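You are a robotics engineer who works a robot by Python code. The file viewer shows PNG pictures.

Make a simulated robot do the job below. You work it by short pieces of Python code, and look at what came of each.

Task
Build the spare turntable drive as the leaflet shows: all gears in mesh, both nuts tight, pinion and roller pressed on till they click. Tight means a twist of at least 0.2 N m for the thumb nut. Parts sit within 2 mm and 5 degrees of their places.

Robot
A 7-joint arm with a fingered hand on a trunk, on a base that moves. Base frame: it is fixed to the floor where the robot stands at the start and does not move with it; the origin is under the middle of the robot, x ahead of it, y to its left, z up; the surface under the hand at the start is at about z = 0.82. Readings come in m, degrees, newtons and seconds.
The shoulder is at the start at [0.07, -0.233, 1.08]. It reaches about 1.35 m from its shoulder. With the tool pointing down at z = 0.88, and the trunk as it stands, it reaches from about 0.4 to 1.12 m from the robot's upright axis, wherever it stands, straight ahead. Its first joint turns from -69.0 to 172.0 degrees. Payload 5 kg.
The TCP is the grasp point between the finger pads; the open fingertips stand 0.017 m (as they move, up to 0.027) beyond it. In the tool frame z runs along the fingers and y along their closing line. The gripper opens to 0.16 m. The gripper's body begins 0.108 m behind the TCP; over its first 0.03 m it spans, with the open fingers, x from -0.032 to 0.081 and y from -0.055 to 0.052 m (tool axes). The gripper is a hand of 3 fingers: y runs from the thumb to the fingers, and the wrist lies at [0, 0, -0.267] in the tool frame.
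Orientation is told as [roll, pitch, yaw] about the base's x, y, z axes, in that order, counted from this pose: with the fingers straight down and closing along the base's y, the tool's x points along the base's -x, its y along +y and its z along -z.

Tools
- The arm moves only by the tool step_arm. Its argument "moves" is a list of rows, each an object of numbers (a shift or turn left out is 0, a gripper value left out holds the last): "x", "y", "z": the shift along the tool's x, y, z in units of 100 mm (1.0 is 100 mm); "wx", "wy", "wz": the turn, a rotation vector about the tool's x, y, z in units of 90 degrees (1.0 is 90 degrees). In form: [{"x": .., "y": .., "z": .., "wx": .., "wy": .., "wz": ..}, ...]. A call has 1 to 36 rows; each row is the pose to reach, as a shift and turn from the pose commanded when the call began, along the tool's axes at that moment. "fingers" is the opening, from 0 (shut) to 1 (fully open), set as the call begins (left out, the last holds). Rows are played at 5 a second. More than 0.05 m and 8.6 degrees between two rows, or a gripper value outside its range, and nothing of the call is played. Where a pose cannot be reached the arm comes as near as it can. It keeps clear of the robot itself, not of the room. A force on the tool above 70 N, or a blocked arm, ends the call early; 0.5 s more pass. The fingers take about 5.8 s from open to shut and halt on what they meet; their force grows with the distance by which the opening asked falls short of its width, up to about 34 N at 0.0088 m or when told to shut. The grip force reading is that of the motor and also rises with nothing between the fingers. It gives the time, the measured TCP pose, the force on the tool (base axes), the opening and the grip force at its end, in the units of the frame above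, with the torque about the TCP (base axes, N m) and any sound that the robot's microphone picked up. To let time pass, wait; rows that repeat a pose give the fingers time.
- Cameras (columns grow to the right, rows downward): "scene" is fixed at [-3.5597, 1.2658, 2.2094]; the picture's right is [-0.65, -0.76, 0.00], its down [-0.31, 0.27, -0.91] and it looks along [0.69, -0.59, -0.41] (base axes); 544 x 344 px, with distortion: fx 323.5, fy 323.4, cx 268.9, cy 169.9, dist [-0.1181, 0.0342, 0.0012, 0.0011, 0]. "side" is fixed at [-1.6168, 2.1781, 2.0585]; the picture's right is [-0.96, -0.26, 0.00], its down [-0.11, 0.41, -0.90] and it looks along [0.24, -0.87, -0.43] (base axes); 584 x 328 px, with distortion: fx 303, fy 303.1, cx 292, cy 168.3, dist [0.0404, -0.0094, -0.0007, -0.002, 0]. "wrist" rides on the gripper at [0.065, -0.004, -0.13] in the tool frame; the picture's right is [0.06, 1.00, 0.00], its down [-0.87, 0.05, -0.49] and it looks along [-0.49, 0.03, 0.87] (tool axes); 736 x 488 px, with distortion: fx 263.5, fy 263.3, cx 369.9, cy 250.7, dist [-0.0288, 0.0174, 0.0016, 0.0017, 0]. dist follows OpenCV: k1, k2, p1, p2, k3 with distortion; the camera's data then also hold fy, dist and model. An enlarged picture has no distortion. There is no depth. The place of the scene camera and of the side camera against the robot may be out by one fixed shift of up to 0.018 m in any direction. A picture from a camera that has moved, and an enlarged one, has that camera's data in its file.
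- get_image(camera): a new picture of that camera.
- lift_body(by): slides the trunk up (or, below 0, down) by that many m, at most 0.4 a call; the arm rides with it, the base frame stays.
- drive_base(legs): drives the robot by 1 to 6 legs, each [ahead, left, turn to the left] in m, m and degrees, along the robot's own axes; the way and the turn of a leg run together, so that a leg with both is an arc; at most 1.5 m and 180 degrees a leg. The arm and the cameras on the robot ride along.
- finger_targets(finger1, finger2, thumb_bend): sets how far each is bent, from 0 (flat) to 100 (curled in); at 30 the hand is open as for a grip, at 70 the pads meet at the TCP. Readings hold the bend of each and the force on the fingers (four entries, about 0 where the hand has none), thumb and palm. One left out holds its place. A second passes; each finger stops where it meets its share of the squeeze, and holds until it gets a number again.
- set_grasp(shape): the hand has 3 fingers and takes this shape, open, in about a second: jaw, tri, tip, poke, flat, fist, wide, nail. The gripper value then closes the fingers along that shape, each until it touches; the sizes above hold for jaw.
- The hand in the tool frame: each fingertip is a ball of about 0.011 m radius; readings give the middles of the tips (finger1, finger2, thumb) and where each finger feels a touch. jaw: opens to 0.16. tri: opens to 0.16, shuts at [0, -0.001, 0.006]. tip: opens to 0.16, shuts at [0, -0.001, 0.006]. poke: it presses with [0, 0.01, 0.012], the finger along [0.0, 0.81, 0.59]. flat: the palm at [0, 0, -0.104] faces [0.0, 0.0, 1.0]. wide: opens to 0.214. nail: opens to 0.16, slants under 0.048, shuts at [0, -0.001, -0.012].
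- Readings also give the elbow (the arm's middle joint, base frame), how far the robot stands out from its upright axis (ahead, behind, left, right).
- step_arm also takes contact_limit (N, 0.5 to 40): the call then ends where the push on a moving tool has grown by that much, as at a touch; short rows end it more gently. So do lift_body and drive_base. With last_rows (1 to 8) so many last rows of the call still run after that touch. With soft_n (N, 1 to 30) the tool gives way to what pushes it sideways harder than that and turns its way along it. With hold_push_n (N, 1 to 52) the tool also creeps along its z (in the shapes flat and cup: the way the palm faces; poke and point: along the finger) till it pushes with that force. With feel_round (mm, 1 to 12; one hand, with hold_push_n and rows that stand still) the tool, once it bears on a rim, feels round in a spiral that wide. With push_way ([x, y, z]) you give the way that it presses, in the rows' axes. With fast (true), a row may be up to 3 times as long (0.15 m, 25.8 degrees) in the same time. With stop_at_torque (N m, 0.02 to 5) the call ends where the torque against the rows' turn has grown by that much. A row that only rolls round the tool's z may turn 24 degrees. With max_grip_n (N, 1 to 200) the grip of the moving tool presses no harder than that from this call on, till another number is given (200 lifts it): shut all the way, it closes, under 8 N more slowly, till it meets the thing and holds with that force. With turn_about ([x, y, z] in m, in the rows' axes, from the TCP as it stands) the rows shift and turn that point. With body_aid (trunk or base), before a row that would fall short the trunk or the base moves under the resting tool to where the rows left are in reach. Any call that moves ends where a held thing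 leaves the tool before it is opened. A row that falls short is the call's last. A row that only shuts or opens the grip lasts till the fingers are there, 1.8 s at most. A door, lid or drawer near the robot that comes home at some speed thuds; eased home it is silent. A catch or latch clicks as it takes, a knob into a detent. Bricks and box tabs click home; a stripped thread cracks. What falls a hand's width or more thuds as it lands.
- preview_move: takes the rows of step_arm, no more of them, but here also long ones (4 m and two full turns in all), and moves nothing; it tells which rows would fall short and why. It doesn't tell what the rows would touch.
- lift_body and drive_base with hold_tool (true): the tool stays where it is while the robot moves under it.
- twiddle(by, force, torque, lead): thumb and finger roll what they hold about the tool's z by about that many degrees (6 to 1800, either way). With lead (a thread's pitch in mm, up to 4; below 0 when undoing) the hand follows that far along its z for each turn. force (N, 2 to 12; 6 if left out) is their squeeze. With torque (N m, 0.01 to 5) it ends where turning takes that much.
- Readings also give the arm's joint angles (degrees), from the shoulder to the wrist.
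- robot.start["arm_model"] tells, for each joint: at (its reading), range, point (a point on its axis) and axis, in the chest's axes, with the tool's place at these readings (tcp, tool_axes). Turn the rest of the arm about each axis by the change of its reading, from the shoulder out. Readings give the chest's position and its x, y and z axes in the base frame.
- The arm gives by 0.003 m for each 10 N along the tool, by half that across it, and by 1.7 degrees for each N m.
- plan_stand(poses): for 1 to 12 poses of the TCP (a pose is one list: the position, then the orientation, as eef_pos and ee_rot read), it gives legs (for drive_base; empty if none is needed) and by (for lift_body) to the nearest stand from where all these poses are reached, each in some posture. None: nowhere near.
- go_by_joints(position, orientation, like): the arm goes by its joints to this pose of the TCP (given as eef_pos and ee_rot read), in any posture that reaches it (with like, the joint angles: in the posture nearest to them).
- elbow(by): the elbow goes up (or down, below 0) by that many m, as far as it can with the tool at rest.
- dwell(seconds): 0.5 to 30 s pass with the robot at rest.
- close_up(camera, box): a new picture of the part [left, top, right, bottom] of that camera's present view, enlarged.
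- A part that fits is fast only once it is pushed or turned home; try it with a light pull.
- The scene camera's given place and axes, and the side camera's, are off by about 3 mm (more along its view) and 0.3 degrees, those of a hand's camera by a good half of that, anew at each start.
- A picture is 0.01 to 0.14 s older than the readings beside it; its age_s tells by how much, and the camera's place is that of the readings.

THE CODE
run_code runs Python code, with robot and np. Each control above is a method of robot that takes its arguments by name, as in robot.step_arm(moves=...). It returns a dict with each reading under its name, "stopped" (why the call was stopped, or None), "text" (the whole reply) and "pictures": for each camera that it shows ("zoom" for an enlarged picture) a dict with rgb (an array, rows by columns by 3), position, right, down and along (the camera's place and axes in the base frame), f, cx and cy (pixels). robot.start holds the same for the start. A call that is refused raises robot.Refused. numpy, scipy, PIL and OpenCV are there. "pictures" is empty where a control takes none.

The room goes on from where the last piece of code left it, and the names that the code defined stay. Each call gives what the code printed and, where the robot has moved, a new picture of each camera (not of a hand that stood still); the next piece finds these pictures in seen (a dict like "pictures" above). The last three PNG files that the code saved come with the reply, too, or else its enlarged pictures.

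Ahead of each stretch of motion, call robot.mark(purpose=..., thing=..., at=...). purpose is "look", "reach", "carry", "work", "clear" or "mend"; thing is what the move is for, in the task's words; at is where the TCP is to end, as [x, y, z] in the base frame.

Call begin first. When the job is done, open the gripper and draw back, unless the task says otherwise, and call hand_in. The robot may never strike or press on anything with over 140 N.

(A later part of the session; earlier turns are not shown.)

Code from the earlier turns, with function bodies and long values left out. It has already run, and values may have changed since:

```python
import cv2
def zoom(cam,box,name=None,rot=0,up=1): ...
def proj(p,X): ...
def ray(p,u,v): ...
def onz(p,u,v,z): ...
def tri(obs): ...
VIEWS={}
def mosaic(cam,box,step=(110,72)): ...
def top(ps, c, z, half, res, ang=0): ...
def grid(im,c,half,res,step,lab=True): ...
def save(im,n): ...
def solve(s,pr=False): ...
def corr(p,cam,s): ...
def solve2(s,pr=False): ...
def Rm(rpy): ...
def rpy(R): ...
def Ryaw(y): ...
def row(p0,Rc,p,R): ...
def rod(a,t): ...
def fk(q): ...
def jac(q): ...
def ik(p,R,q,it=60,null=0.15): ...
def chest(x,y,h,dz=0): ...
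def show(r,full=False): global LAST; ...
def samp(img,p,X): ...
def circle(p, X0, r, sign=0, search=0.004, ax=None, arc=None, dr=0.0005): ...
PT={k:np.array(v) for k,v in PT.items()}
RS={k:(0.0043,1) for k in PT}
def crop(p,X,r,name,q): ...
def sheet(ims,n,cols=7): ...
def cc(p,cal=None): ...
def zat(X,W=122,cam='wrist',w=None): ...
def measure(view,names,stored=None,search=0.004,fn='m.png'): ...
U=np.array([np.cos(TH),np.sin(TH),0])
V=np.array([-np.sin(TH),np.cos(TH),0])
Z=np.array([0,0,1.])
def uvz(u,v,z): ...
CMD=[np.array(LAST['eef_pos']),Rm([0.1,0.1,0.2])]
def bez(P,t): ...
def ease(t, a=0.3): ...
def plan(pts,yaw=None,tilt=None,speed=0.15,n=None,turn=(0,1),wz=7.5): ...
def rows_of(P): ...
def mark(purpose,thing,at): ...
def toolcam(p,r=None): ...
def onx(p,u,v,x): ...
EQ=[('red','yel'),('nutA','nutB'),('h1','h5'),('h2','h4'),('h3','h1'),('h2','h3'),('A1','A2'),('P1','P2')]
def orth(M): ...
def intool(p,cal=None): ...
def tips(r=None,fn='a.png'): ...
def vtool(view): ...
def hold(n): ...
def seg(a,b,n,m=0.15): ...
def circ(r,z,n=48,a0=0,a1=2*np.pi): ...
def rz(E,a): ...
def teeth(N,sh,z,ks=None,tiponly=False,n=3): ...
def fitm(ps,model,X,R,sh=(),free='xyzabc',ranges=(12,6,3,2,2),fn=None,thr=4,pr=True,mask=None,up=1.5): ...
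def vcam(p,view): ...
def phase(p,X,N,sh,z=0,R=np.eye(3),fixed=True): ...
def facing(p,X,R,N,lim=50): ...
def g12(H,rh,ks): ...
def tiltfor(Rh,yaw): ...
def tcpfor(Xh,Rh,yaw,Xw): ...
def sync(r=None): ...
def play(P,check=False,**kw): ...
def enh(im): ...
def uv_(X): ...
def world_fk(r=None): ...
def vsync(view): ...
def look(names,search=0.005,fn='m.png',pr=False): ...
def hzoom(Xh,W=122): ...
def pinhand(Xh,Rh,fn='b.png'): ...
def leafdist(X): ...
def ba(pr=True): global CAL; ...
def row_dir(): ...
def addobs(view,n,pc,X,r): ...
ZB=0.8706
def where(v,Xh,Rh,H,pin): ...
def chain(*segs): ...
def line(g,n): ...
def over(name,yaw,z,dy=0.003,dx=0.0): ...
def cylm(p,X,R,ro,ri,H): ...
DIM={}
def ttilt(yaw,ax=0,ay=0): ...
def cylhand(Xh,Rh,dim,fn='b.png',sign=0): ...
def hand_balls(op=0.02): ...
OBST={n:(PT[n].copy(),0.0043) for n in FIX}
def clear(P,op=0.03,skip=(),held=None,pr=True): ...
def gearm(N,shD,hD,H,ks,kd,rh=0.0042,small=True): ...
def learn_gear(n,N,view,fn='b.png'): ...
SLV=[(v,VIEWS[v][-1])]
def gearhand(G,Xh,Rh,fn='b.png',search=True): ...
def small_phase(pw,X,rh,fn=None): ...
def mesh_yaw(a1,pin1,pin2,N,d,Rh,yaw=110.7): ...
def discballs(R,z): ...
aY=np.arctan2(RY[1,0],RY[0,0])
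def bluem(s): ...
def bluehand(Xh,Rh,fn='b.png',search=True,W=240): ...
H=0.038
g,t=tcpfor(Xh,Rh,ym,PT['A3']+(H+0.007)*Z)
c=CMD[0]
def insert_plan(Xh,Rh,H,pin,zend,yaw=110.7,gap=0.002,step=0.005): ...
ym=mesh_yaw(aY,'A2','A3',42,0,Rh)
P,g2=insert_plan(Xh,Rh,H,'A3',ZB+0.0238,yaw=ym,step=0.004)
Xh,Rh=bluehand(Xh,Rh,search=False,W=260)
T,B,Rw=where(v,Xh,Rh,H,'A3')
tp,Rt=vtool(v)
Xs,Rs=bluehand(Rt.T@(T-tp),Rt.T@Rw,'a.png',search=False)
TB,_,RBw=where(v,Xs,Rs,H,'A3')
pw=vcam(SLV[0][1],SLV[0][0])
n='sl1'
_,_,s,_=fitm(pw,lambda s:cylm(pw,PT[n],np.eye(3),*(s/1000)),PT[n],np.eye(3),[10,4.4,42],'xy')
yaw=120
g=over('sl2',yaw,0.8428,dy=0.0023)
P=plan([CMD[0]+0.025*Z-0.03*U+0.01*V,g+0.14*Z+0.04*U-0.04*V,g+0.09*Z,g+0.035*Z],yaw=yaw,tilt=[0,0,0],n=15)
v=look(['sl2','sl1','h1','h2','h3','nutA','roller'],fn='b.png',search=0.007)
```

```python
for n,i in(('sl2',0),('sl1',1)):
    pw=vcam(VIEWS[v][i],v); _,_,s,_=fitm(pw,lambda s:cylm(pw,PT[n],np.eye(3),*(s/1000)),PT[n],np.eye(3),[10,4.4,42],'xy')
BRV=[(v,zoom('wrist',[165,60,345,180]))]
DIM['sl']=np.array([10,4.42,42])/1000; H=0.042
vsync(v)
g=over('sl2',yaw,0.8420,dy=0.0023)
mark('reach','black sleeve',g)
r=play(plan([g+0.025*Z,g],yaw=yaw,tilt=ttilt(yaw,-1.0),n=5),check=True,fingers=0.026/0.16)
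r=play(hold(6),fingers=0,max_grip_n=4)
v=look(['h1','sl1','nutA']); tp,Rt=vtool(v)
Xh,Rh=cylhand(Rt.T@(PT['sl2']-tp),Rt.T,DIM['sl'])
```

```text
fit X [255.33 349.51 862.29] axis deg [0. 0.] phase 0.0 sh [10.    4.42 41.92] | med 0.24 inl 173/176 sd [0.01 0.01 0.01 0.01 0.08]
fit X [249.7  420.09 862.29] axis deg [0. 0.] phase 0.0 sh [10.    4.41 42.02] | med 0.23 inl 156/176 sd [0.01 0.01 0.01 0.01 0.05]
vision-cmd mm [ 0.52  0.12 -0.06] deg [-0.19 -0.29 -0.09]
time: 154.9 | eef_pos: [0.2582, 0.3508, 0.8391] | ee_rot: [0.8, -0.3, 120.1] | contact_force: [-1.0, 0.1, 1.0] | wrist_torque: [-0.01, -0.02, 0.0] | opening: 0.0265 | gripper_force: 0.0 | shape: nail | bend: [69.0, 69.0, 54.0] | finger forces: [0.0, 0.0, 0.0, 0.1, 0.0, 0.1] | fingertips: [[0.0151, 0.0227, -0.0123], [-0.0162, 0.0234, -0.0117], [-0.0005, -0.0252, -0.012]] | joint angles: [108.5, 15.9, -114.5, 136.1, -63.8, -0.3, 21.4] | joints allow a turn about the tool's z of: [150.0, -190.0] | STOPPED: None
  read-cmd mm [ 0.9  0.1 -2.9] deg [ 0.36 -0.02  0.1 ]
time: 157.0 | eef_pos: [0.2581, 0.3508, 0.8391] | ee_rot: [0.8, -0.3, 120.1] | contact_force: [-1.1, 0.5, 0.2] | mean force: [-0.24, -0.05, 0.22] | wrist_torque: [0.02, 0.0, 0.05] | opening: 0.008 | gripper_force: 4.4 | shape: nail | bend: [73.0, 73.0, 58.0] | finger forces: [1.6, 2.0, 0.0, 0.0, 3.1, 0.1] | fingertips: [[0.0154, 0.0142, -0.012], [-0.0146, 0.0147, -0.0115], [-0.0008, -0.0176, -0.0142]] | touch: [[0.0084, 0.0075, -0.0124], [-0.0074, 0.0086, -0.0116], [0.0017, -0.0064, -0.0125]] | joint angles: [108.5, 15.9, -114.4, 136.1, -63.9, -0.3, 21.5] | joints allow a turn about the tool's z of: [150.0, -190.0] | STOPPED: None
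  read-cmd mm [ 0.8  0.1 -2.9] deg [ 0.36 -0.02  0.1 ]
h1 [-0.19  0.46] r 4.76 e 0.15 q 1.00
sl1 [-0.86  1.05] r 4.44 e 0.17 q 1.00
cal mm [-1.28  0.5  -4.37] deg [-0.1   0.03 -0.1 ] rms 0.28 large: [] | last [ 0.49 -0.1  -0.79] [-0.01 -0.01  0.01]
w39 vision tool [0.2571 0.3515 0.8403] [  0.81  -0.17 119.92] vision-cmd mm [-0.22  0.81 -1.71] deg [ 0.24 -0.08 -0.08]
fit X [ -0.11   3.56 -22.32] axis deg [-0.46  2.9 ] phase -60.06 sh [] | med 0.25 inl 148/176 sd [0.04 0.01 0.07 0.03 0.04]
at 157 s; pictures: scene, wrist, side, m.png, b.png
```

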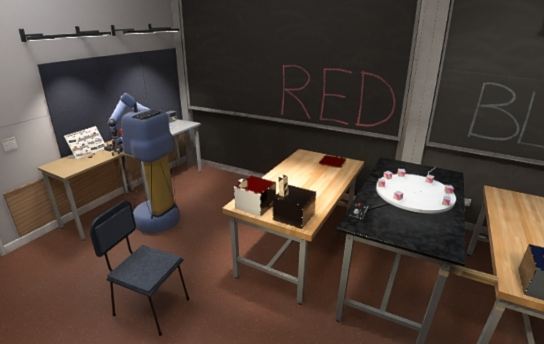

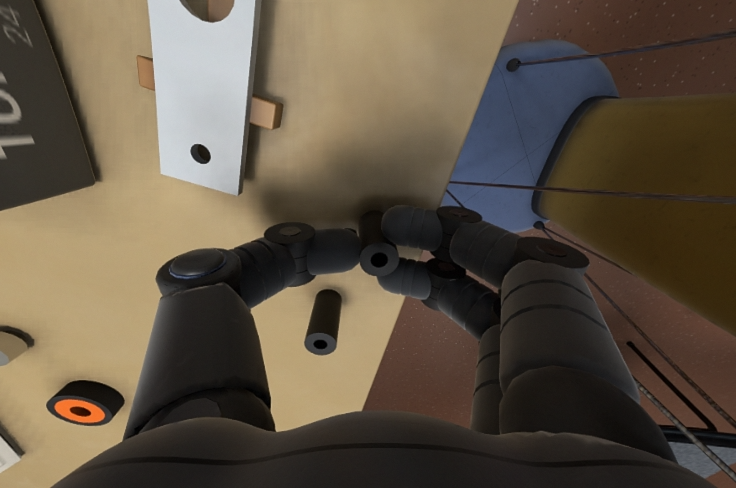

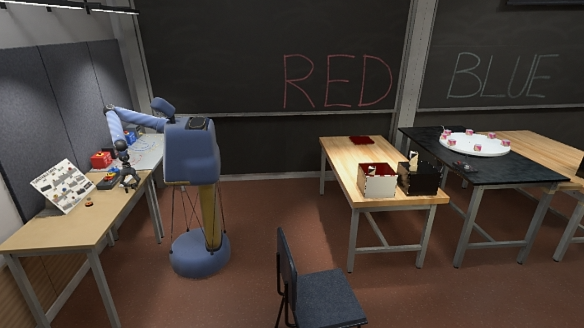

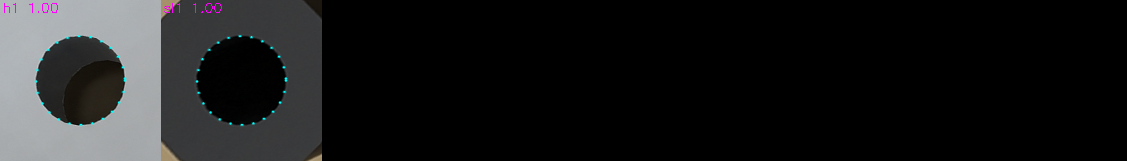

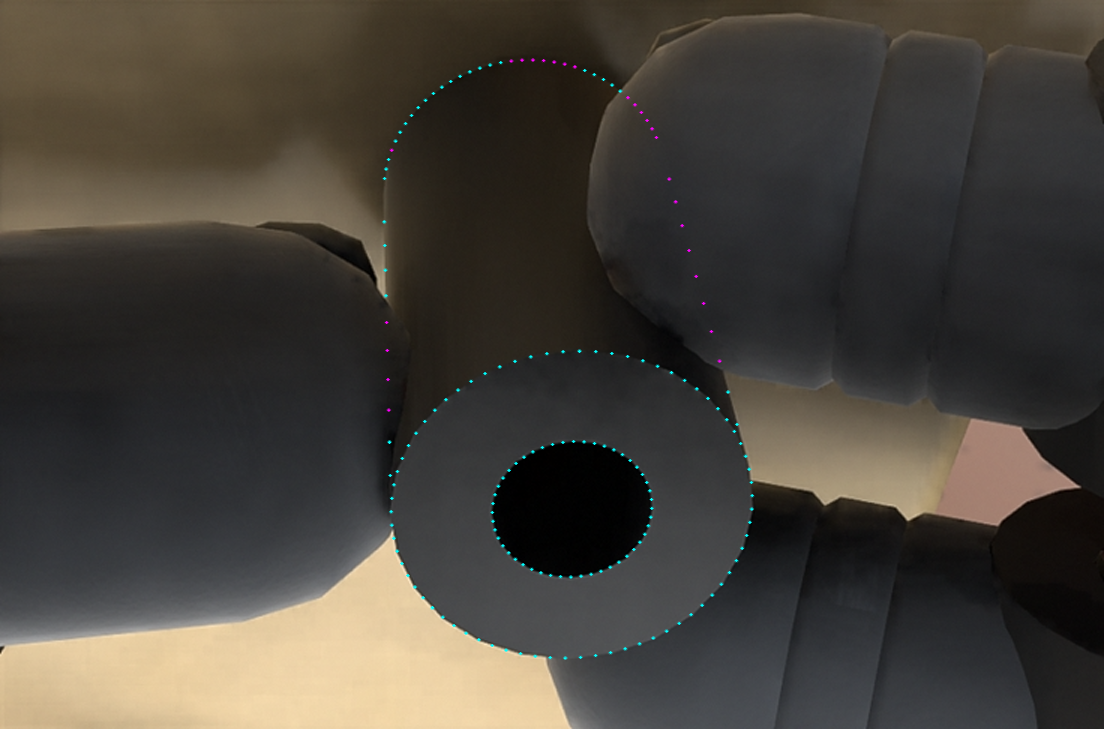

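```python
vsync(v); del OBST['sl2']; yp=134.7
g,t=tcpfor(Xh,Rh,yp,PT['P2']+(H+0.008)*Z); c=CMD[0]
P=plan([c+0.09*Z,c+0.14*Z-0.08*V,g+0.045*Z-0.06*U+0.02*V,g+0.03*Z,g],yaw=yp,tilt=t,n=22,turn=(0.15,0.9))
assert clear(P,0.008,held=[[0,.002,.012,.0105]])>0.002
mark('carry','black sleeve',g)
r=play(P,check=True)
PT['stub']=TB.copy(); RS['stub']=(0.00674,0)
v=look(['A1','A2','P1','h3','h4','h5','h2','h1','nutB'],fn='m.png',search=0.004)
Xh,Rh=cylhand(Xh,Rh,DIM['sl']); where(v,Xh,Rh,H,'P2')
```

```text
vision-cmd mm [-0.22  0.81 -1.71] deg [ 0.24 -0.08 -0.08]
clear mm [('P2', np.float64(4.9)), ('blueD', np.float64(35.6)), ('sl1', np.float64(40.1)), ('blue', np.float64(44.1))]
time: 161.9 | eef_pos: [0.5552, 0.1782, 0.959] | ee_rot: [3.0, -0.4, 134.8] | contact_force: [-0.5, -0.4, 0.6] | wrist_torque: [0.02, 0.01, 0.01] | opening: 0.0077 | gripper_force: 4.5 | shape: nail | bend: [73.0, 73.0, 58.0] | finger forces: [1.3, 1.8, 0.0, 0.0, 2.7, 0.1] | fingertips: [[0.0154, 0.0142, -0.012], [-0.0146, 0.0129, -0.012], [-0.0004, -0.0173, -0.0127]] | touch: [[0.0083, 0.0082, -0.0112], [-0.0083, 0.0076, -0.0113], [0.0022, -0.0068, -0.0124]] | joint angles: [122.6, 45.7, -122.9, 119.0, -73.8, 17.5, -40.8] | joints allow a turn about the tool's z of: [210.0, -130.0] | STOPPED: None
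  read-cmd mm [ 1.1 -0.2  1.1] deg [-0.11  0.03  0.11]
A1 [-0.27 -0.55] r 2.79 e 0.12 q 0.96
A2 [-0.32 -0.35] r 2.79 e 0.15 q 0.93
P1 [-3.89 -2.86] r 2.79 e 0.65 q 0.33
h3 [-0.14 -0.04] r 4.68 e 0.13 q 1.00
h4 [-3.94 -4.4 ] r 4.27 e 0.44 q 0.28
h5 [ 2.47 -3.3 ] r 4.95 e 0.48 q 0.14
h2 [-0.16 -0.05] r 11.73 e 0.20 q 1.00
h1 [-0.14 -0.39] r 4.65 e 0.12 q 0.99
nutB [-1.01 -0.47] r 4.30 e 0.07 q 1.00
cal mm [-1.28  0.5  -4.37] deg [-0.1   0.03 -0.1 ] rms 0.29 large: [] | last [ 0.73 -0.36  0.8 ] [ 0.02 -0.03 -0.02]
w40 vision tool [0.5549 0.1788 0.9585] [  3.1   -0.36 134.66] vision-cmd mm [0.79 0.35 0.66] deg [-0.21  0.08 -0.03]
fit X [ -0.07   2.96 -22.09] axis deg [-0.13  1.01] phase -60.08 sh [] | med 0.25 inl 156/176 sd [0.04 0.01 0.07 0.03 0.03]
bottom-pin top (u,v,z) mm [ 0.02 -0.18  8.43] lean deg [2.01 0.65] bottom over base 68.19
at 162 s; pictures: scene, wrist, side, m.png, b.png
```

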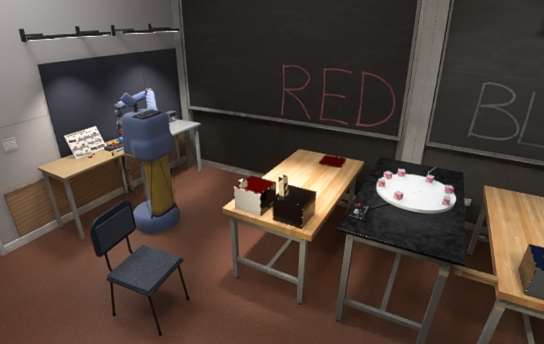

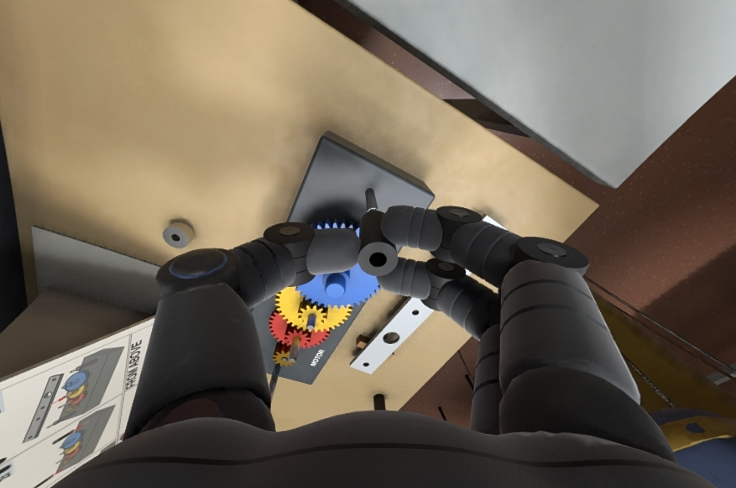

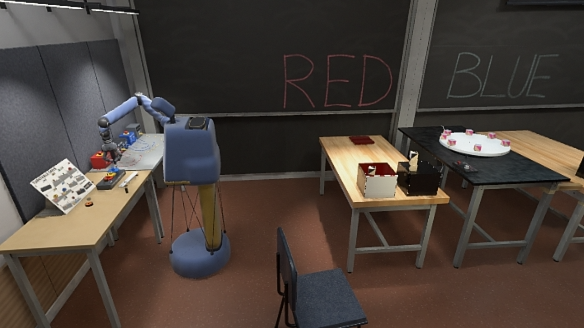

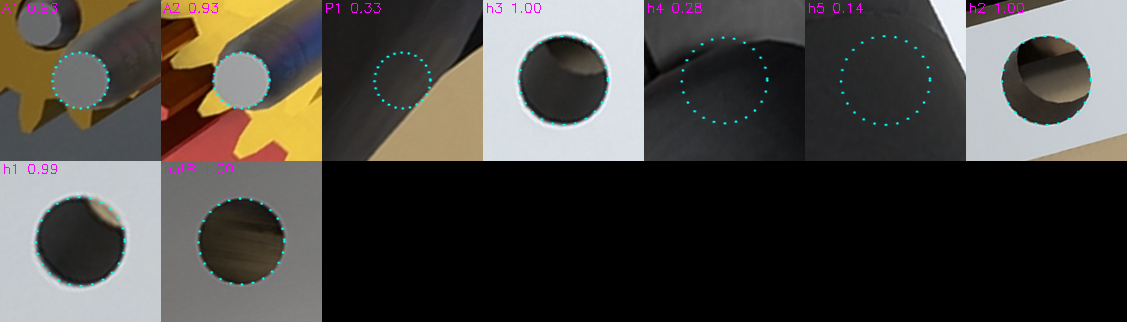

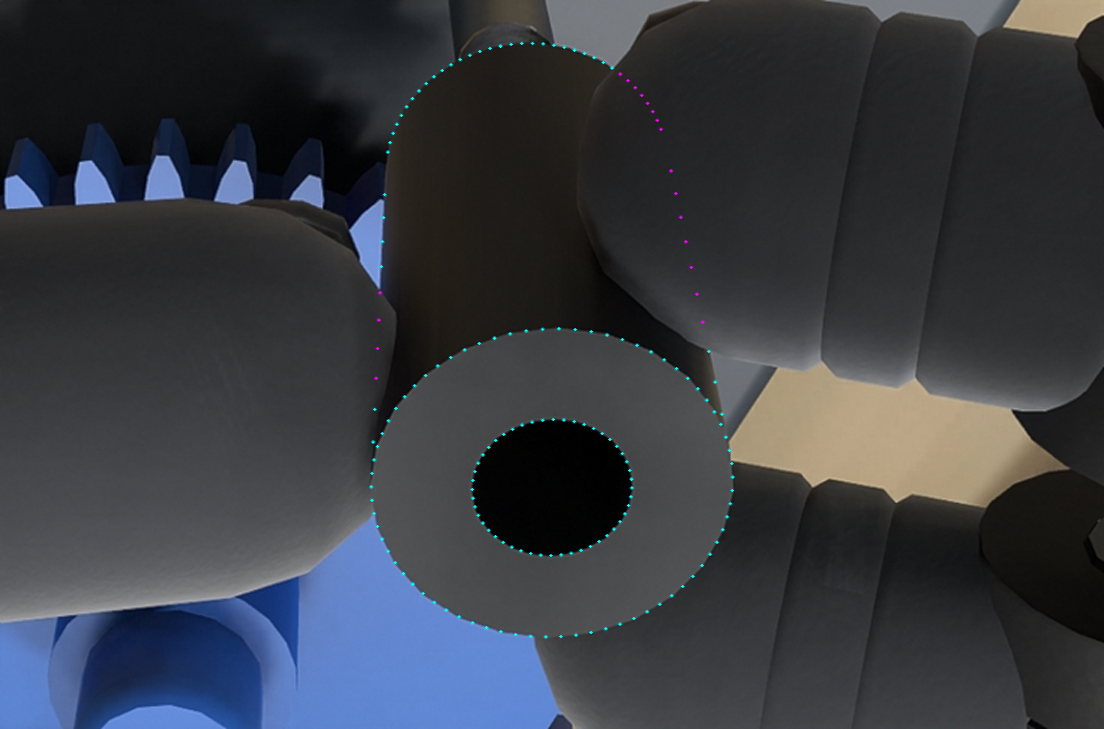

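```python
vsync(v)
P,g2=insert_plan(Xh,Rh,H,'P2',ZB+0.0003,yaw=yp,step=0.005)
clear(P,0.006,skip=['P2'])
mark('carry','black sleeve',g2)
r=play(P,check=True,contact_limit=3)
v=look(['A1','A2','h3','h4','h5','h2','nutB'],fn='m.png',search=0.004)
save(hzoom(Xh,200)['rgb'],'b.png')
```

```text
vision-cmd mm [0.79 0.35 0.66] deg [-0.21  0.08 -0.03]
clear mm [('blueD', np.float64(2.0)), ('base', np.float64(19.9)), ('blue', np.float64(34.7)), ('green', np.float64(37.9))]
time: 166.6 | eef_pos: [0.5545, 0.1779, 0.8899] | ee_rot: [1.1, -0.4, 134.8] | contact_force: [-0.1, -0.3, -0.6] | wrist_torque: [0.01, -0.02, 0.01] | opening: 0.0076 | gripper_force: 3.7 | shape: nail | bend: [73.0, 73.0, 58.0] | finger forces: [1.7, 1.8, 0.0, 0.0, 2.7, 0.0] | fingertips: [[0.0143, 0.0138, -0.0123], [-0.0146, 0.0129, -0.012], [-0.0004, -0.0173, -0.0127]] | touch: [[0.0077, 0.0074, -0.0096], [-0.0074, 0.0076, -0.013], [0.002, -0.0074, -0.0126]] | joint angles: [117.6, 46.4, -124.7, 120.1, -69.4, 10.0, -39.9] | joints allow a turn about the tool's z of: [210.0, -130.0] | STOPPED: None
  read-cmd mm [ 0.3 -0.6 -0.9] deg [0.12 0.25 0.1 ]
A1 [3.87 0.63] r 2.89 e 0.54 q 0.32
A2 [-2.24  0.59] r 2.78 e 0.18 q 0.87
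h3 [-2.1   1.09] r 4.68 e 0.14 q 1.00
h4 [-2.07  1.15] r 4.67 e 0.12 q 0.78
h5 [-0.67 -3.82] r 4.98 e 0.25 q 0.14
h2 [-2.14  0.98] r 11.73 e 0.22 q 1.00
nutB [-2.78  0.8 ] r 4.31 e 0.09 q 1.00
cal mm [-1.28  0.5  -4.37] deg [-0.1   0.03 -0.1 ] rms 0.29 large: [] | last [ 2.61 -1.22  0.57] [-0.05 -0.01  0.  ]
w41 vision tool [0.5543 0.1787 0.8907] [  1.17  -0.31 134.7 ] vision-cmd mm [ 0.08  0.24 -0.08] deg [0.01 0.24 0.01]
at 167 s; pictures: scene, wrist, side, m.png, b.png
```

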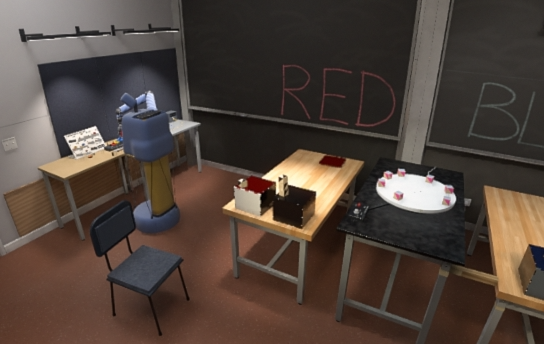

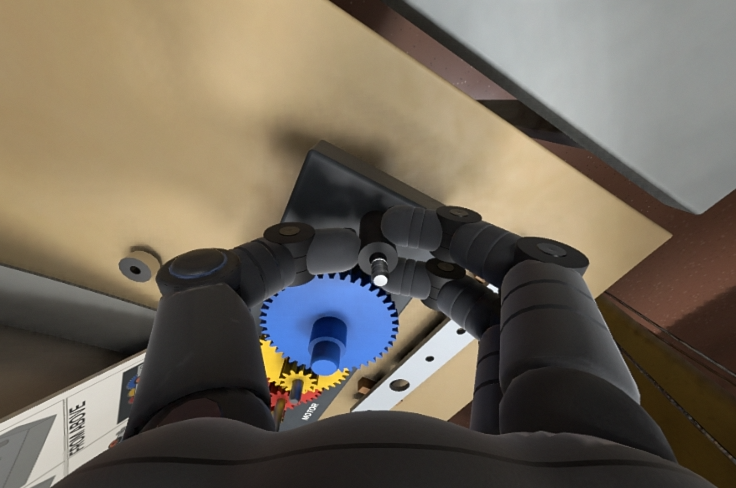

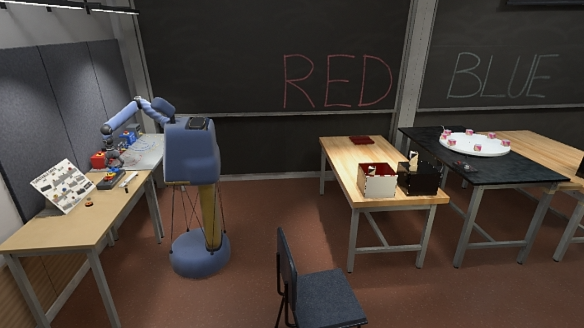

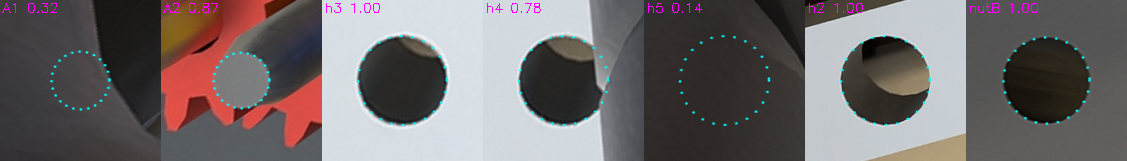

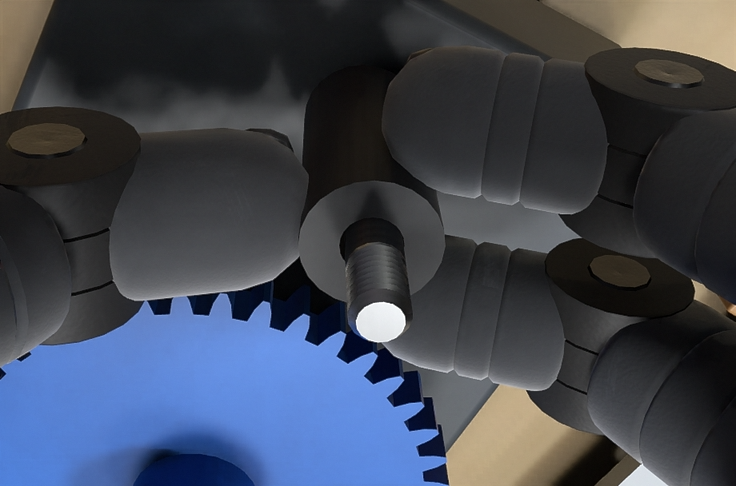

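```python
pw=vcam(zat(PT['P2']-0.007*Z),v); d=(pw['position']-PT['P2'])*[1,1,0]; a0=np.arctan2(d[1],d[0])
zz=np.arange(0.001,-0.02,-0.00003); aa=a0+np.linspace(-1.3,1.3,300)
X=PT['P2']+np.stack([0.0042*np.cos(aa)[None]+0*zz[:,None],0.0042*np.sin(aa)[None]+0*zz[:,None],zz[:,None]+0*aa[None]],-1)
im=enh(samp(pw['rgb'].astype(float),pw,X)); im=np.ascontiguousarray(im)
for k in range(0,20): cv2.line(im,(0,int((k+1)/0.03)),(15 if k%5 else 30,int((k+1)/0.03)),(255,255,0),1)
save(im,'a.png')
vsync(v)
g=CMD[0]*[1,1,0]+0.944*Z
mark('clear','black sleeve',g)
r=play(chain(lambda:hold(3),lambda:plan([g],tilt=[0,0,0],n=5)),check=True,fingers=0.030/0.16)
OBST['sl2']=(np.r_[PT['P2'][:2],ZB+.042],.01)
yaw=110.7; g=over('sl1',yaw,0.8428,dy=0.0028); P=plan([CMD[0]+0.025*Z-0.04*U+0.01*V,g+0.14*Z+0.04*U-0.08*V,g+0.09*Z,g+0.035*Z],yaw=yaw,tilt=[0,0,0],n=16)
assert clear(P,0.036)>0.004
mark('reach','black sleeve',g)
r=play(P,check=True)
v=look(['sl1','h1','h2','nutA','roller'],fn='m.png',search=0.005)
```

```text
vision-cmd mm [ 0.08  0.24 -0.08] deg [0.01 0.24 0.01]
time: 169.6 | eef_pos: [0.5527, 0.1778, 0.9436] | ee_rot: [-0.5, -0.2, 134.7] | contact_force: [0.3, 0.0, -0.7] | wrist_torque: [-0.01, 0.04, -0.01] | opening: 0.0281 | gripper_force: 0.1 | shape: nail | bend: [68.0, 68.0, 53.0] | finger forces: [0.0, 0.1, 0.0, 0.0, 0.1, 0.0] | fingertips: [[0.015, 0.0245, -0.0109], [-0.0145, 0.025, -0.011], [-0.0004, -0.0267, -0.0136]] | joint angles: [122.0, 47.4, -123.1, 121.5, -71.7, 13.0, -39.4] | joints allow a turn about the tool's z of: [210.0, -130.0] | STOPPED: None
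  read-cmd mm [-1.6 -0.9 -0.4] deg [ 0.49 -0.21 -0.01]
clear mm [('sl1', np.float64(23.6)), ('P2', np.float64(24.6)), ('blue', np.float64(25.2)), ('sl2', np.float64(36.7))]
time: 173.1 | eef_pos: [0.2509, 0.4204, 0.8774] | ee_rot: [-0.3, 0.2, 111.0] | contact_force: [-0.9, 0.1, 0.4] | wrist_torque: [-0.03, 0.02, 0.01] | opening: 0.0281 | gripper_force: 0.0 | shape: nail | bend: [68.0, 68.0, 53.0] | finger forces: [0.0, 0.1, 0.1, 0.0, 0.0, 0.0] | fingertips: [[0.015, 0.0245, -0.0109], [-0.0145, 0.025, -0.011], [-0.0004, -0.0267, -0.0136]] | joint angles: [110.9, 10.3, -110.2, 130.3, -65.0, 5.3, 31.9] | joints allow a turn about the tool's z of: [140.0, -200.0] | STOPPED: None
  read-cmd mm [-1.5 -0.7 -0.4] deg [-0.08 -0.35  0.3 ]
sl1 [-0.03  1.37] r 4.40 e 0.14 q 1.00
h1 [-0.64  1.86] r 4.70 e 0.11 q 1.00
nutA [-1.05  0.76] r 4.29 e 0.09 q 1.00
roller [ 1.13 -1.  ] r 8.61 e 0.58 q 0.18
cal mm [-1.28  0.5  -4.37] deg [-0.1   0.03 -0.1 ] rms 0.29 large: [] | last [ 0.2  -1.73  1.01] [-0.03  0.02 -0.02]
w42 vision tool [0.2504 0.4209 0.8775] [ -0.11   0.16 110.9 ] vision-cmd mm [-1.96 -0.23 -0.26] deg [-0.11 -0.16  0.2 ]
at 173 s; pictures: scene, wrist, side, a.png, m.png
```

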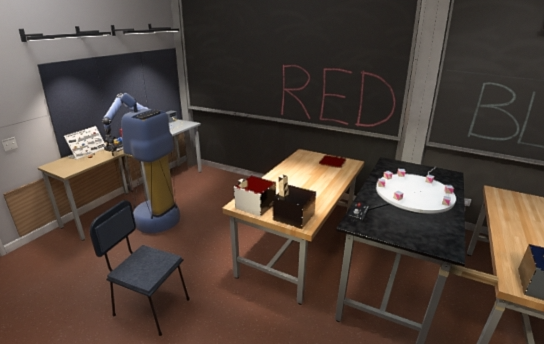

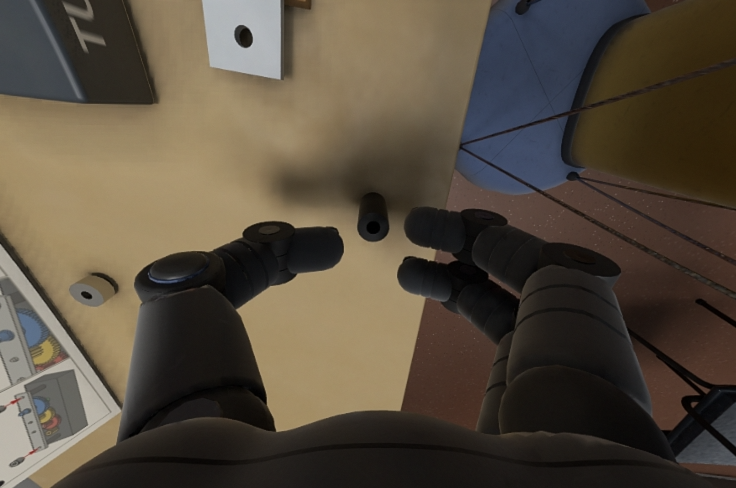

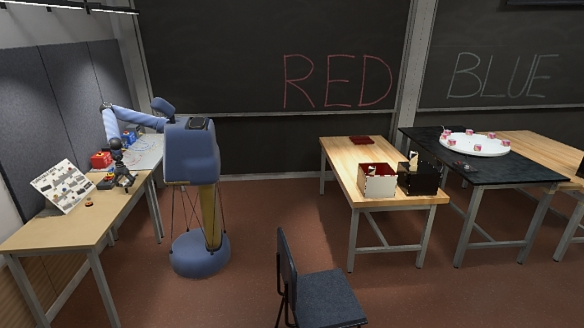

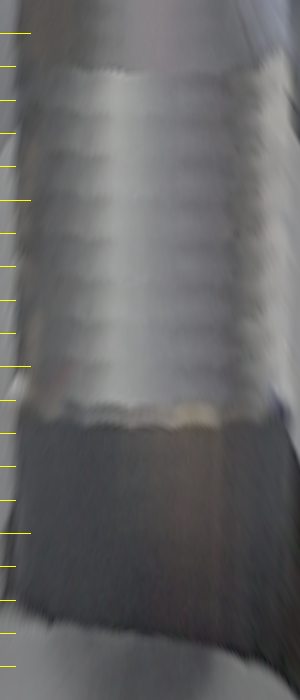

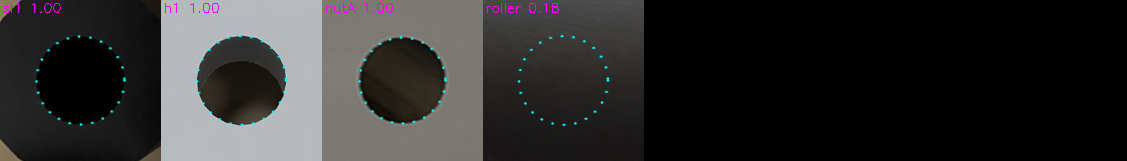

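```python
vsync(v)
g=over('sl1',yaw,0.8425,dy=0.0028)
mark('reach','black sleeve',g)
r=play(plan([g+0.025*Z,g],yaw=yaw,tilt=ttilt(yaw,-1.0),n=5),check=True,fingers=0.024/0.16)
r=play(hold(6),fingers=0,max_grip_n=4)
v=look(['h1','nutA','roller']); tp,Rt=vtool(v)
Xh,Rh=cylhand(Rt.T@(PT['sl1']-tp),Rt.T,DIM['sl'])
```

```text
vision-cmd mm [-1.96 -0.23 -0.26] deg [-0.11 -0.16  0.2 ]
time: 174.5 | eef_pos: [0.2535, 0.4196, 0.8418] | ee_rot: [0.7, 0.1, 110.5] | contact_force: [0.4, -0.5, -0.1] | wrist_torque: [-0.02, 0.0, 0.02] | opening: 0.0256 | gripper_force: 0.0 | shape: nail | bend: [69.0, 70.0, 54.0] | finger forces: [0.0, 0.1, 0.0, 0.1, 0.1, 0.1] | fingertips: [[0.0147, 0.023, -0.0127], [-0.0154, 0.0233, -0.0123], [-0.0007, -0.024, -0.0144]] | joint angles: [107.6, 10.2, -112.3, 129.0, -64.3, 2.4, 30.6] | joints allow a turn about the tool's z of: [140.0, -200.0] | STOPPED: None
  read-cmd mm [ 1.2 -1.6 -0.7] deg [ 0.01 -0.32 -0.2 ]
time: 176.7 | eef_pos: [0.2536, 0.4198, 0.8421] | ee_rot: [0.7, 0.0, 110.5] | contact_force: [-0.4, 0.5, 0.0] | mean force: [0.12, -0.02, 0.26] | wrist_torque: [0.04, 0.05, -0.01] | opening: 0.0084 | gripper_force: 4.1 | shape: nail | bend: [73.0, 73.0, 59.0] | finger forces: [1.7, 1.9, 0.0, 0.0, 3.2, 0.0] | fingertips: [[0.0145, 0.0134, -0.012], [-0.0153, 0.0155, -0.0118], [0.0001, -0.0168, -0.0134]] | touch: [[0.0089, 0.006, -0.0076], [-0.0095, 0.0069, -0.0086], [0.0014, -0.0071, -0.0131]] | joint angles: [107.6, 10.2, -112.3, 129.0, -64.3, 2.4, 30.6] | joints allow a turn about the tool's z of: [140.0, -200.0] | STOPPED: None
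  read-cmd mm [ 1.3 -1.4 -0.4] deg [ 0.11 -0.28 -0.2 ]
h1 [0.13 0.69] r 4.72 e 0.15 q 1.00
nutA [-0.02 -0.17] r 4.29 e 0.08 q 1.00
roller [ 0.2  -0.13] r 8.22 e 0.13 q 0.53
cal mm [-1.28  0.5  -4.37] deg [-0.1   0.03 -0.1 ] rms 0.29 large: [] | last [-0.37 -0.74  0.38] [ 0.01 -0.01  0.04]
w43 vision tool [0.2531 0.4205 0.8422] [  0.83  -0.14 110.42] vision-cmd mm [ 0.78 -0.66 -0.29] deg [ 0.19 -0.12 -0.28]
fit X [ -1.06   3.45 -20.33] axis deg [-0.66  2.02] phase -69.58 sh [] | med 0.25 inl 143/176 sd [0.05 0.01 0.08 0.04 0.04]
at 177 s; pictures: scene, wrist, side, m.png, b.png
```

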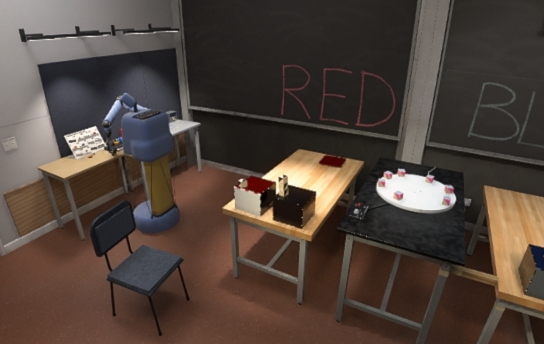

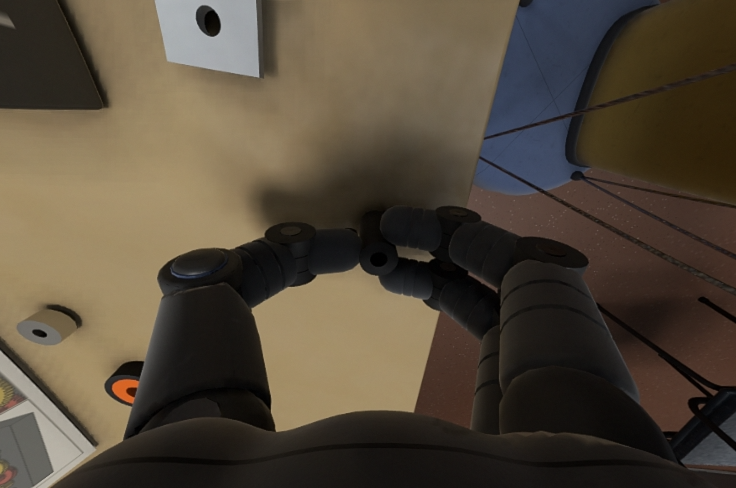

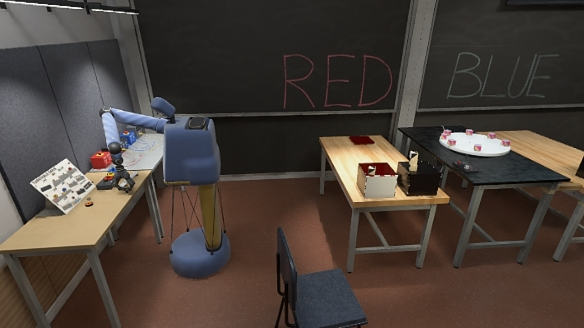

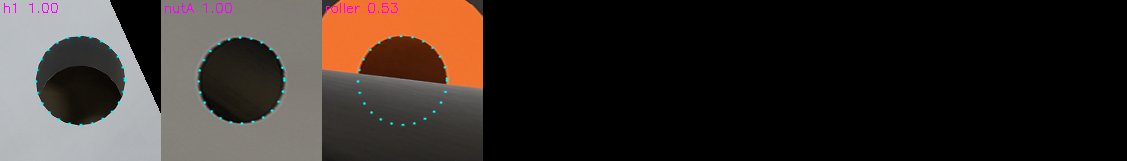

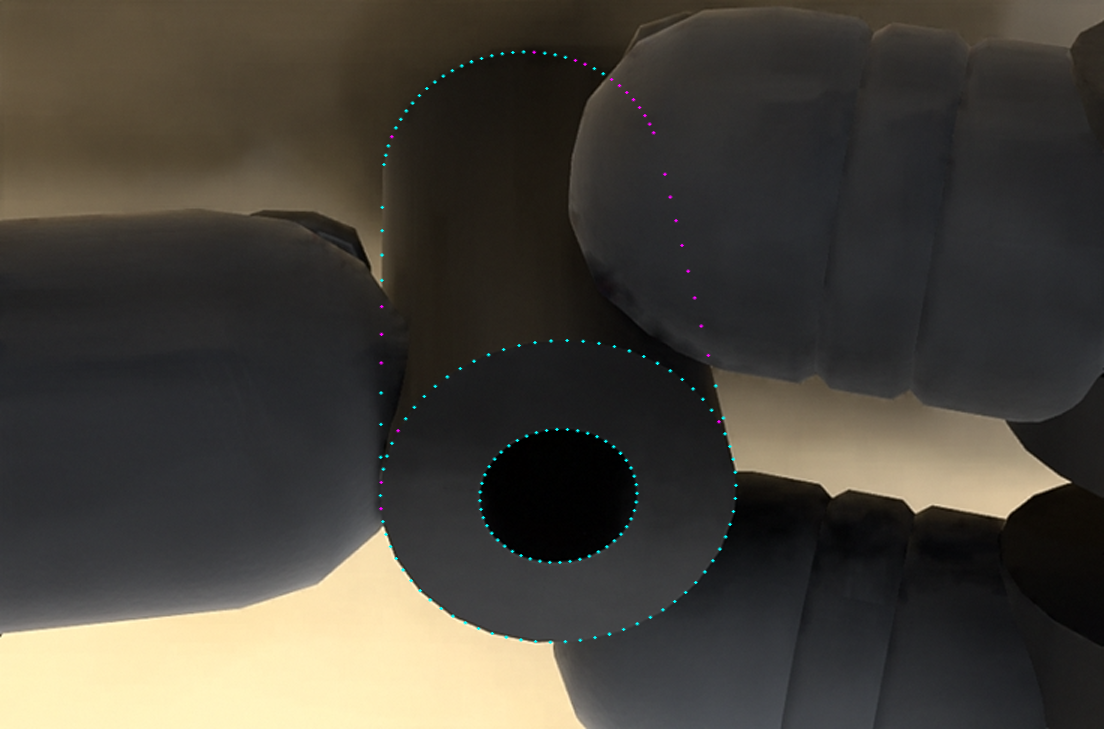

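```python
vsync(v); del OBST['sl1']; yp=110.7
g,t=tcpfor(Xh,Rh,yp,PT['P1']+(H+0.008)*Z); c=CMD[0]
P=plan([c+0.09*Z,c+0.15*Z+0.04*U,g+0.04*Z-0.05*U,g+0.03*Z,g],yaw=yp,tilt=t,n=19,turn=(0.15,0.9))
assert clear(P,0.008,held=[[0,.002,.013,.0105]])>0.002
mark('carry','black sleeve',g)
r=play(P,check=True)
v=look(['A1','M','h1','h2','nutA','nutB','roller'],fn='m.png',search=0.003)
Xh,Rh=cylhand(Xh,Rh,DIM['sl']); where(v,Xh,Rh,H,'P1')
```

```text
vision-cmd mm [ 0.78 -0.66 -0.29] deg [ 0.19 -0.12 -0.28]
clear mm [('P1', np.float64(6.1)), ('M', np.float64(51.0)), ('base', np.float64(65.9)), ('A1', np.float64(70.9))]
time: 181.0 | eef_pos: [0.4679, 0.4126, 0.9587] | ee_rot: [1.9, -0.4, 110.7] | contact_force: [-0.6, 0.4, 0.2] | wrist_torque: [0.0, -0.03, 0.01] | opening: 0.0083 | gripper_force: 4.4 | shape: nail | bend: [73.0, 73.0, 59.0] | finger forces: [1.7, 2.7, 0.0, 0.0, 3.6, 0.1] | fingertips: [[0.0145, 0.0134, -0.012], [-0.0153, 0.0137, -0.0121], [0.0001, -0.0168, -0.0134]] | touch: [[0.0081, 0.0064, -0.0105], [-0.0093, 0.007, -0.0078], [0.0009, -0.0063, -0.0136]] | joint angles: [117.1, 23.1, -114.4, 112.8, -68.0, 19.4, 2.6] | joints allow a turn about the tool's z of: [170.0, -180.0] | STOPPED: None
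  read-cmd mm [ 1.2  1.3 -1.2] deg [-0.21 -0.2   0.01]
A1 [-0.03  0.2 ] r 2.80 e 0.12 q 1.00
M [-0.03  0.21] r 2.60 e 0.12 q 0.97
h1 [-0.14  0.36] r 4.71 e 0.07 q 1.00
h2 [-0.13  0.33] r 11.79 e 0.21 q 1.00
nutA [-0.    0.67] r 4.32 e 0.10 q 1.00
nutB [0.12 0.27] r 4.33 e 0.08 q 1.00
roller [-0.12  0.78] r 8.21 e 0.13 q 1.00
cal mm [-1.28  0.5  -4.37] deg [-0.1   0.03 -0.1 ] rms 0.3 large: [] | last [-0.01 -0.18 -0.24] [-0.05  0.    0.02]
w44 vision tool [0.4667 0.413  0.9598] [  1.96  -0.42 110.53] vision-cmd mm [ 0.03  1.76 -0.07] deg [-0.2  -0.14 -0.16]
fit X [ -0.97   3.51 -20.19] axis deg [-0.35  2.69] phase -69.56 sh [] | med 0.25 inl 150/176 sd [0.04 0.01 0.07 0.03 0.04]
bottom-pin top (u,v,z) mm [1.09 1.7  7.78] lean deg [-0.74 -0.07] bottom over base 67.53
at 181 s; pictures: scene, wrist, side, m.png, b.png
```

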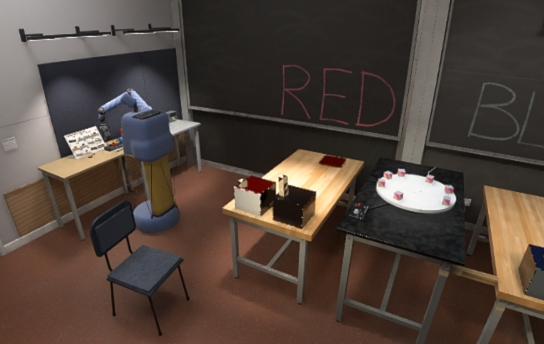

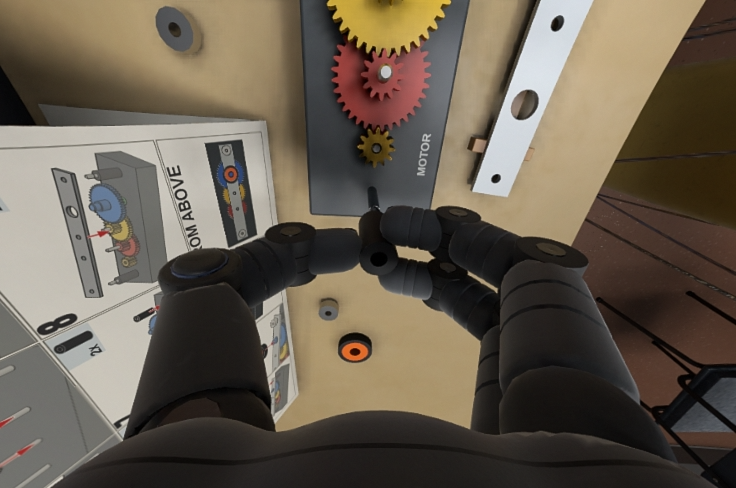

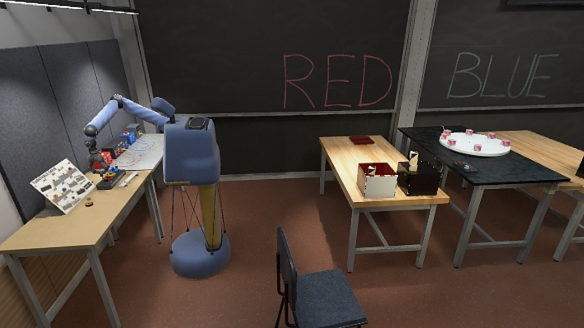

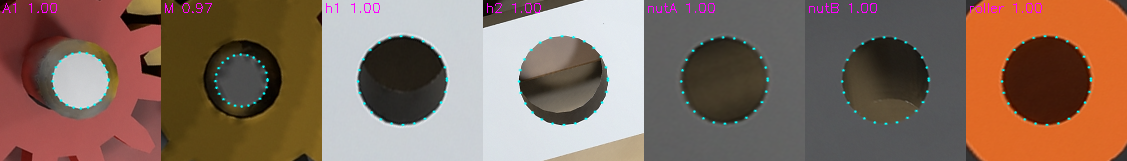

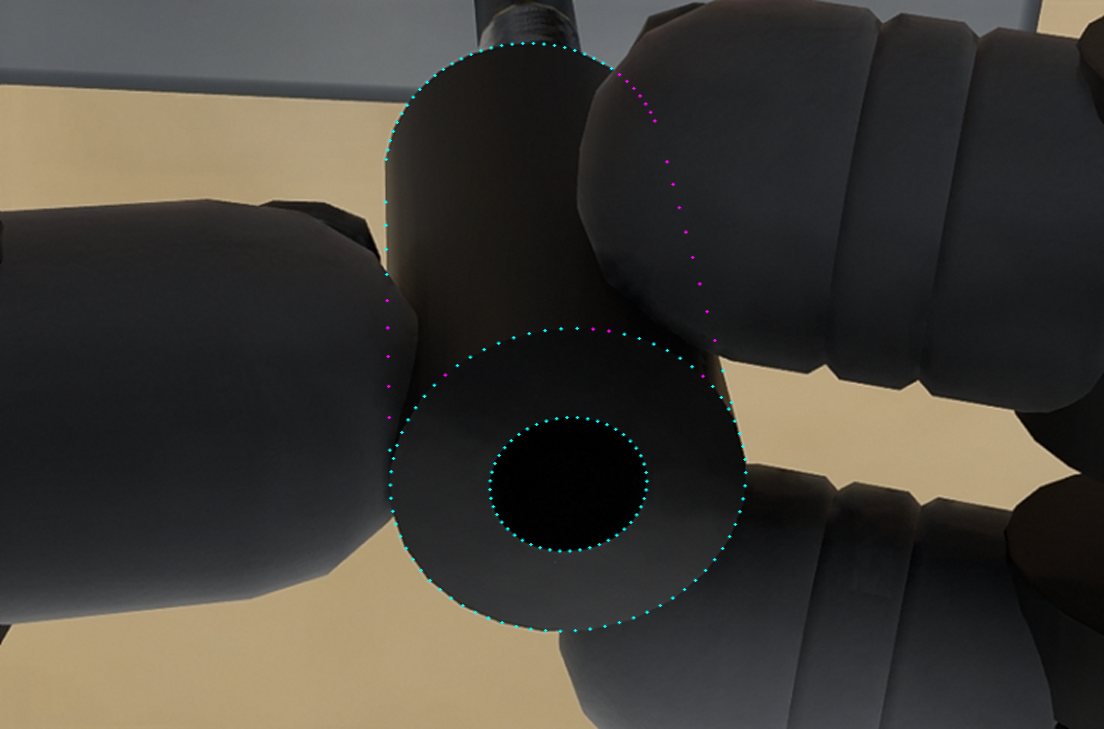

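```python
zoom('wrist',[270,20,500,172],'a.png',0,1.5)
zoom('wrist',[0,310,200,443],'c.png',90,1.3)
vsync(v)
P,g2=insert_plan(Xh,Rh,H,'P1',ZB+0.0003,yaw=yp,step=0.005)
clear(P,0.006,skip=['P1'])
mark('carry','black sleeve',g2)
r=play(P,check=True,contact_limit=3)
v=look(['A1','M','h1','h2','nutA','nutB','roller'],fn='m.png',search=0.003)
save(hzoom(Xh,200)['rgb'],'b.png')
```

```text
vision-cmd mm [ 0.03  1.76 -0.07] deg [-0.2  -0.14 -0.16]
clear mm [('M', np.float64(8.3)), ('base', np.float64(21.3)), ('redD', np.float64(31.7)), ('red', np.float64(44.5))]
time: 185.7 | eef_pos: [0.4675, 0.4096, 0.8909] | ee_rot: [2.5, -0.5, 111.1] | contact_force: [-1.4, 0.5, 0.7] | wrist_torque: [-0.05, -0.05, -0.01] | opening: 0.0083 | gripper_force: 4.0 | shape: nail | bend: [73.0, 73.0, 59.0] | finger forces: [1.9, 3.3, 0.0, 0.1, 3.3, 0.0] | fingertips: [[0.0145, 0.0134, -0.012], [-0.0153, 0.0137, -0.0121], [0.0001, -0.0168, -0.0134]] | touch: [[0.0079, 0.0061, -0.0092], [-0.0089, 0.0073, -0.0067], [0.001, -0.0064, -0.0127]] | joint angles: [112.2, 22.6, -116.8, 112.3, -65.5, 14.6, 1.9] | joints allow a turn about the tool's z of: [170.0, -180.0] | STOPPED: None
  read-cmd mm [ 1.  -1.6 -1.7] deg [ 0.21 -0.13  0.41]
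A1 [-0.69 -0.18] r 2.78 e 0.19 q 1.00
M [-0.71 -0.33] r 2.59 e 0.19 q 0.97
h1 [-0.67 -0.32] r 4.71 e 0.14 q 1.00
h2 [-0.57 -0.21] r 11.76 e 0.22 q 1.00
nutA [-0.75 -0.75] r 4.31 e 0.11 q 1.00
roller [-0.66 -0.75] r 8.18 e 0.12 q 1.00
cal mm [-1.28  0.5  -4.37] deg [-0.1   0.03 -0.1 ] rms 0.3 large: [] | last [0.75 0.25 0.36] [ 0.   -0.06 -0.01]
w45 vision tool [0.4667 0.4107 0.8928] [  2.6   -0.52 110.85] vision-cmd mm [ 0.19 -0.46  0.25] deg [ 0.19 -0.03  0.16]
at 186 s; pictures: scene, wrist, side, c.png, m.png, b.png
```

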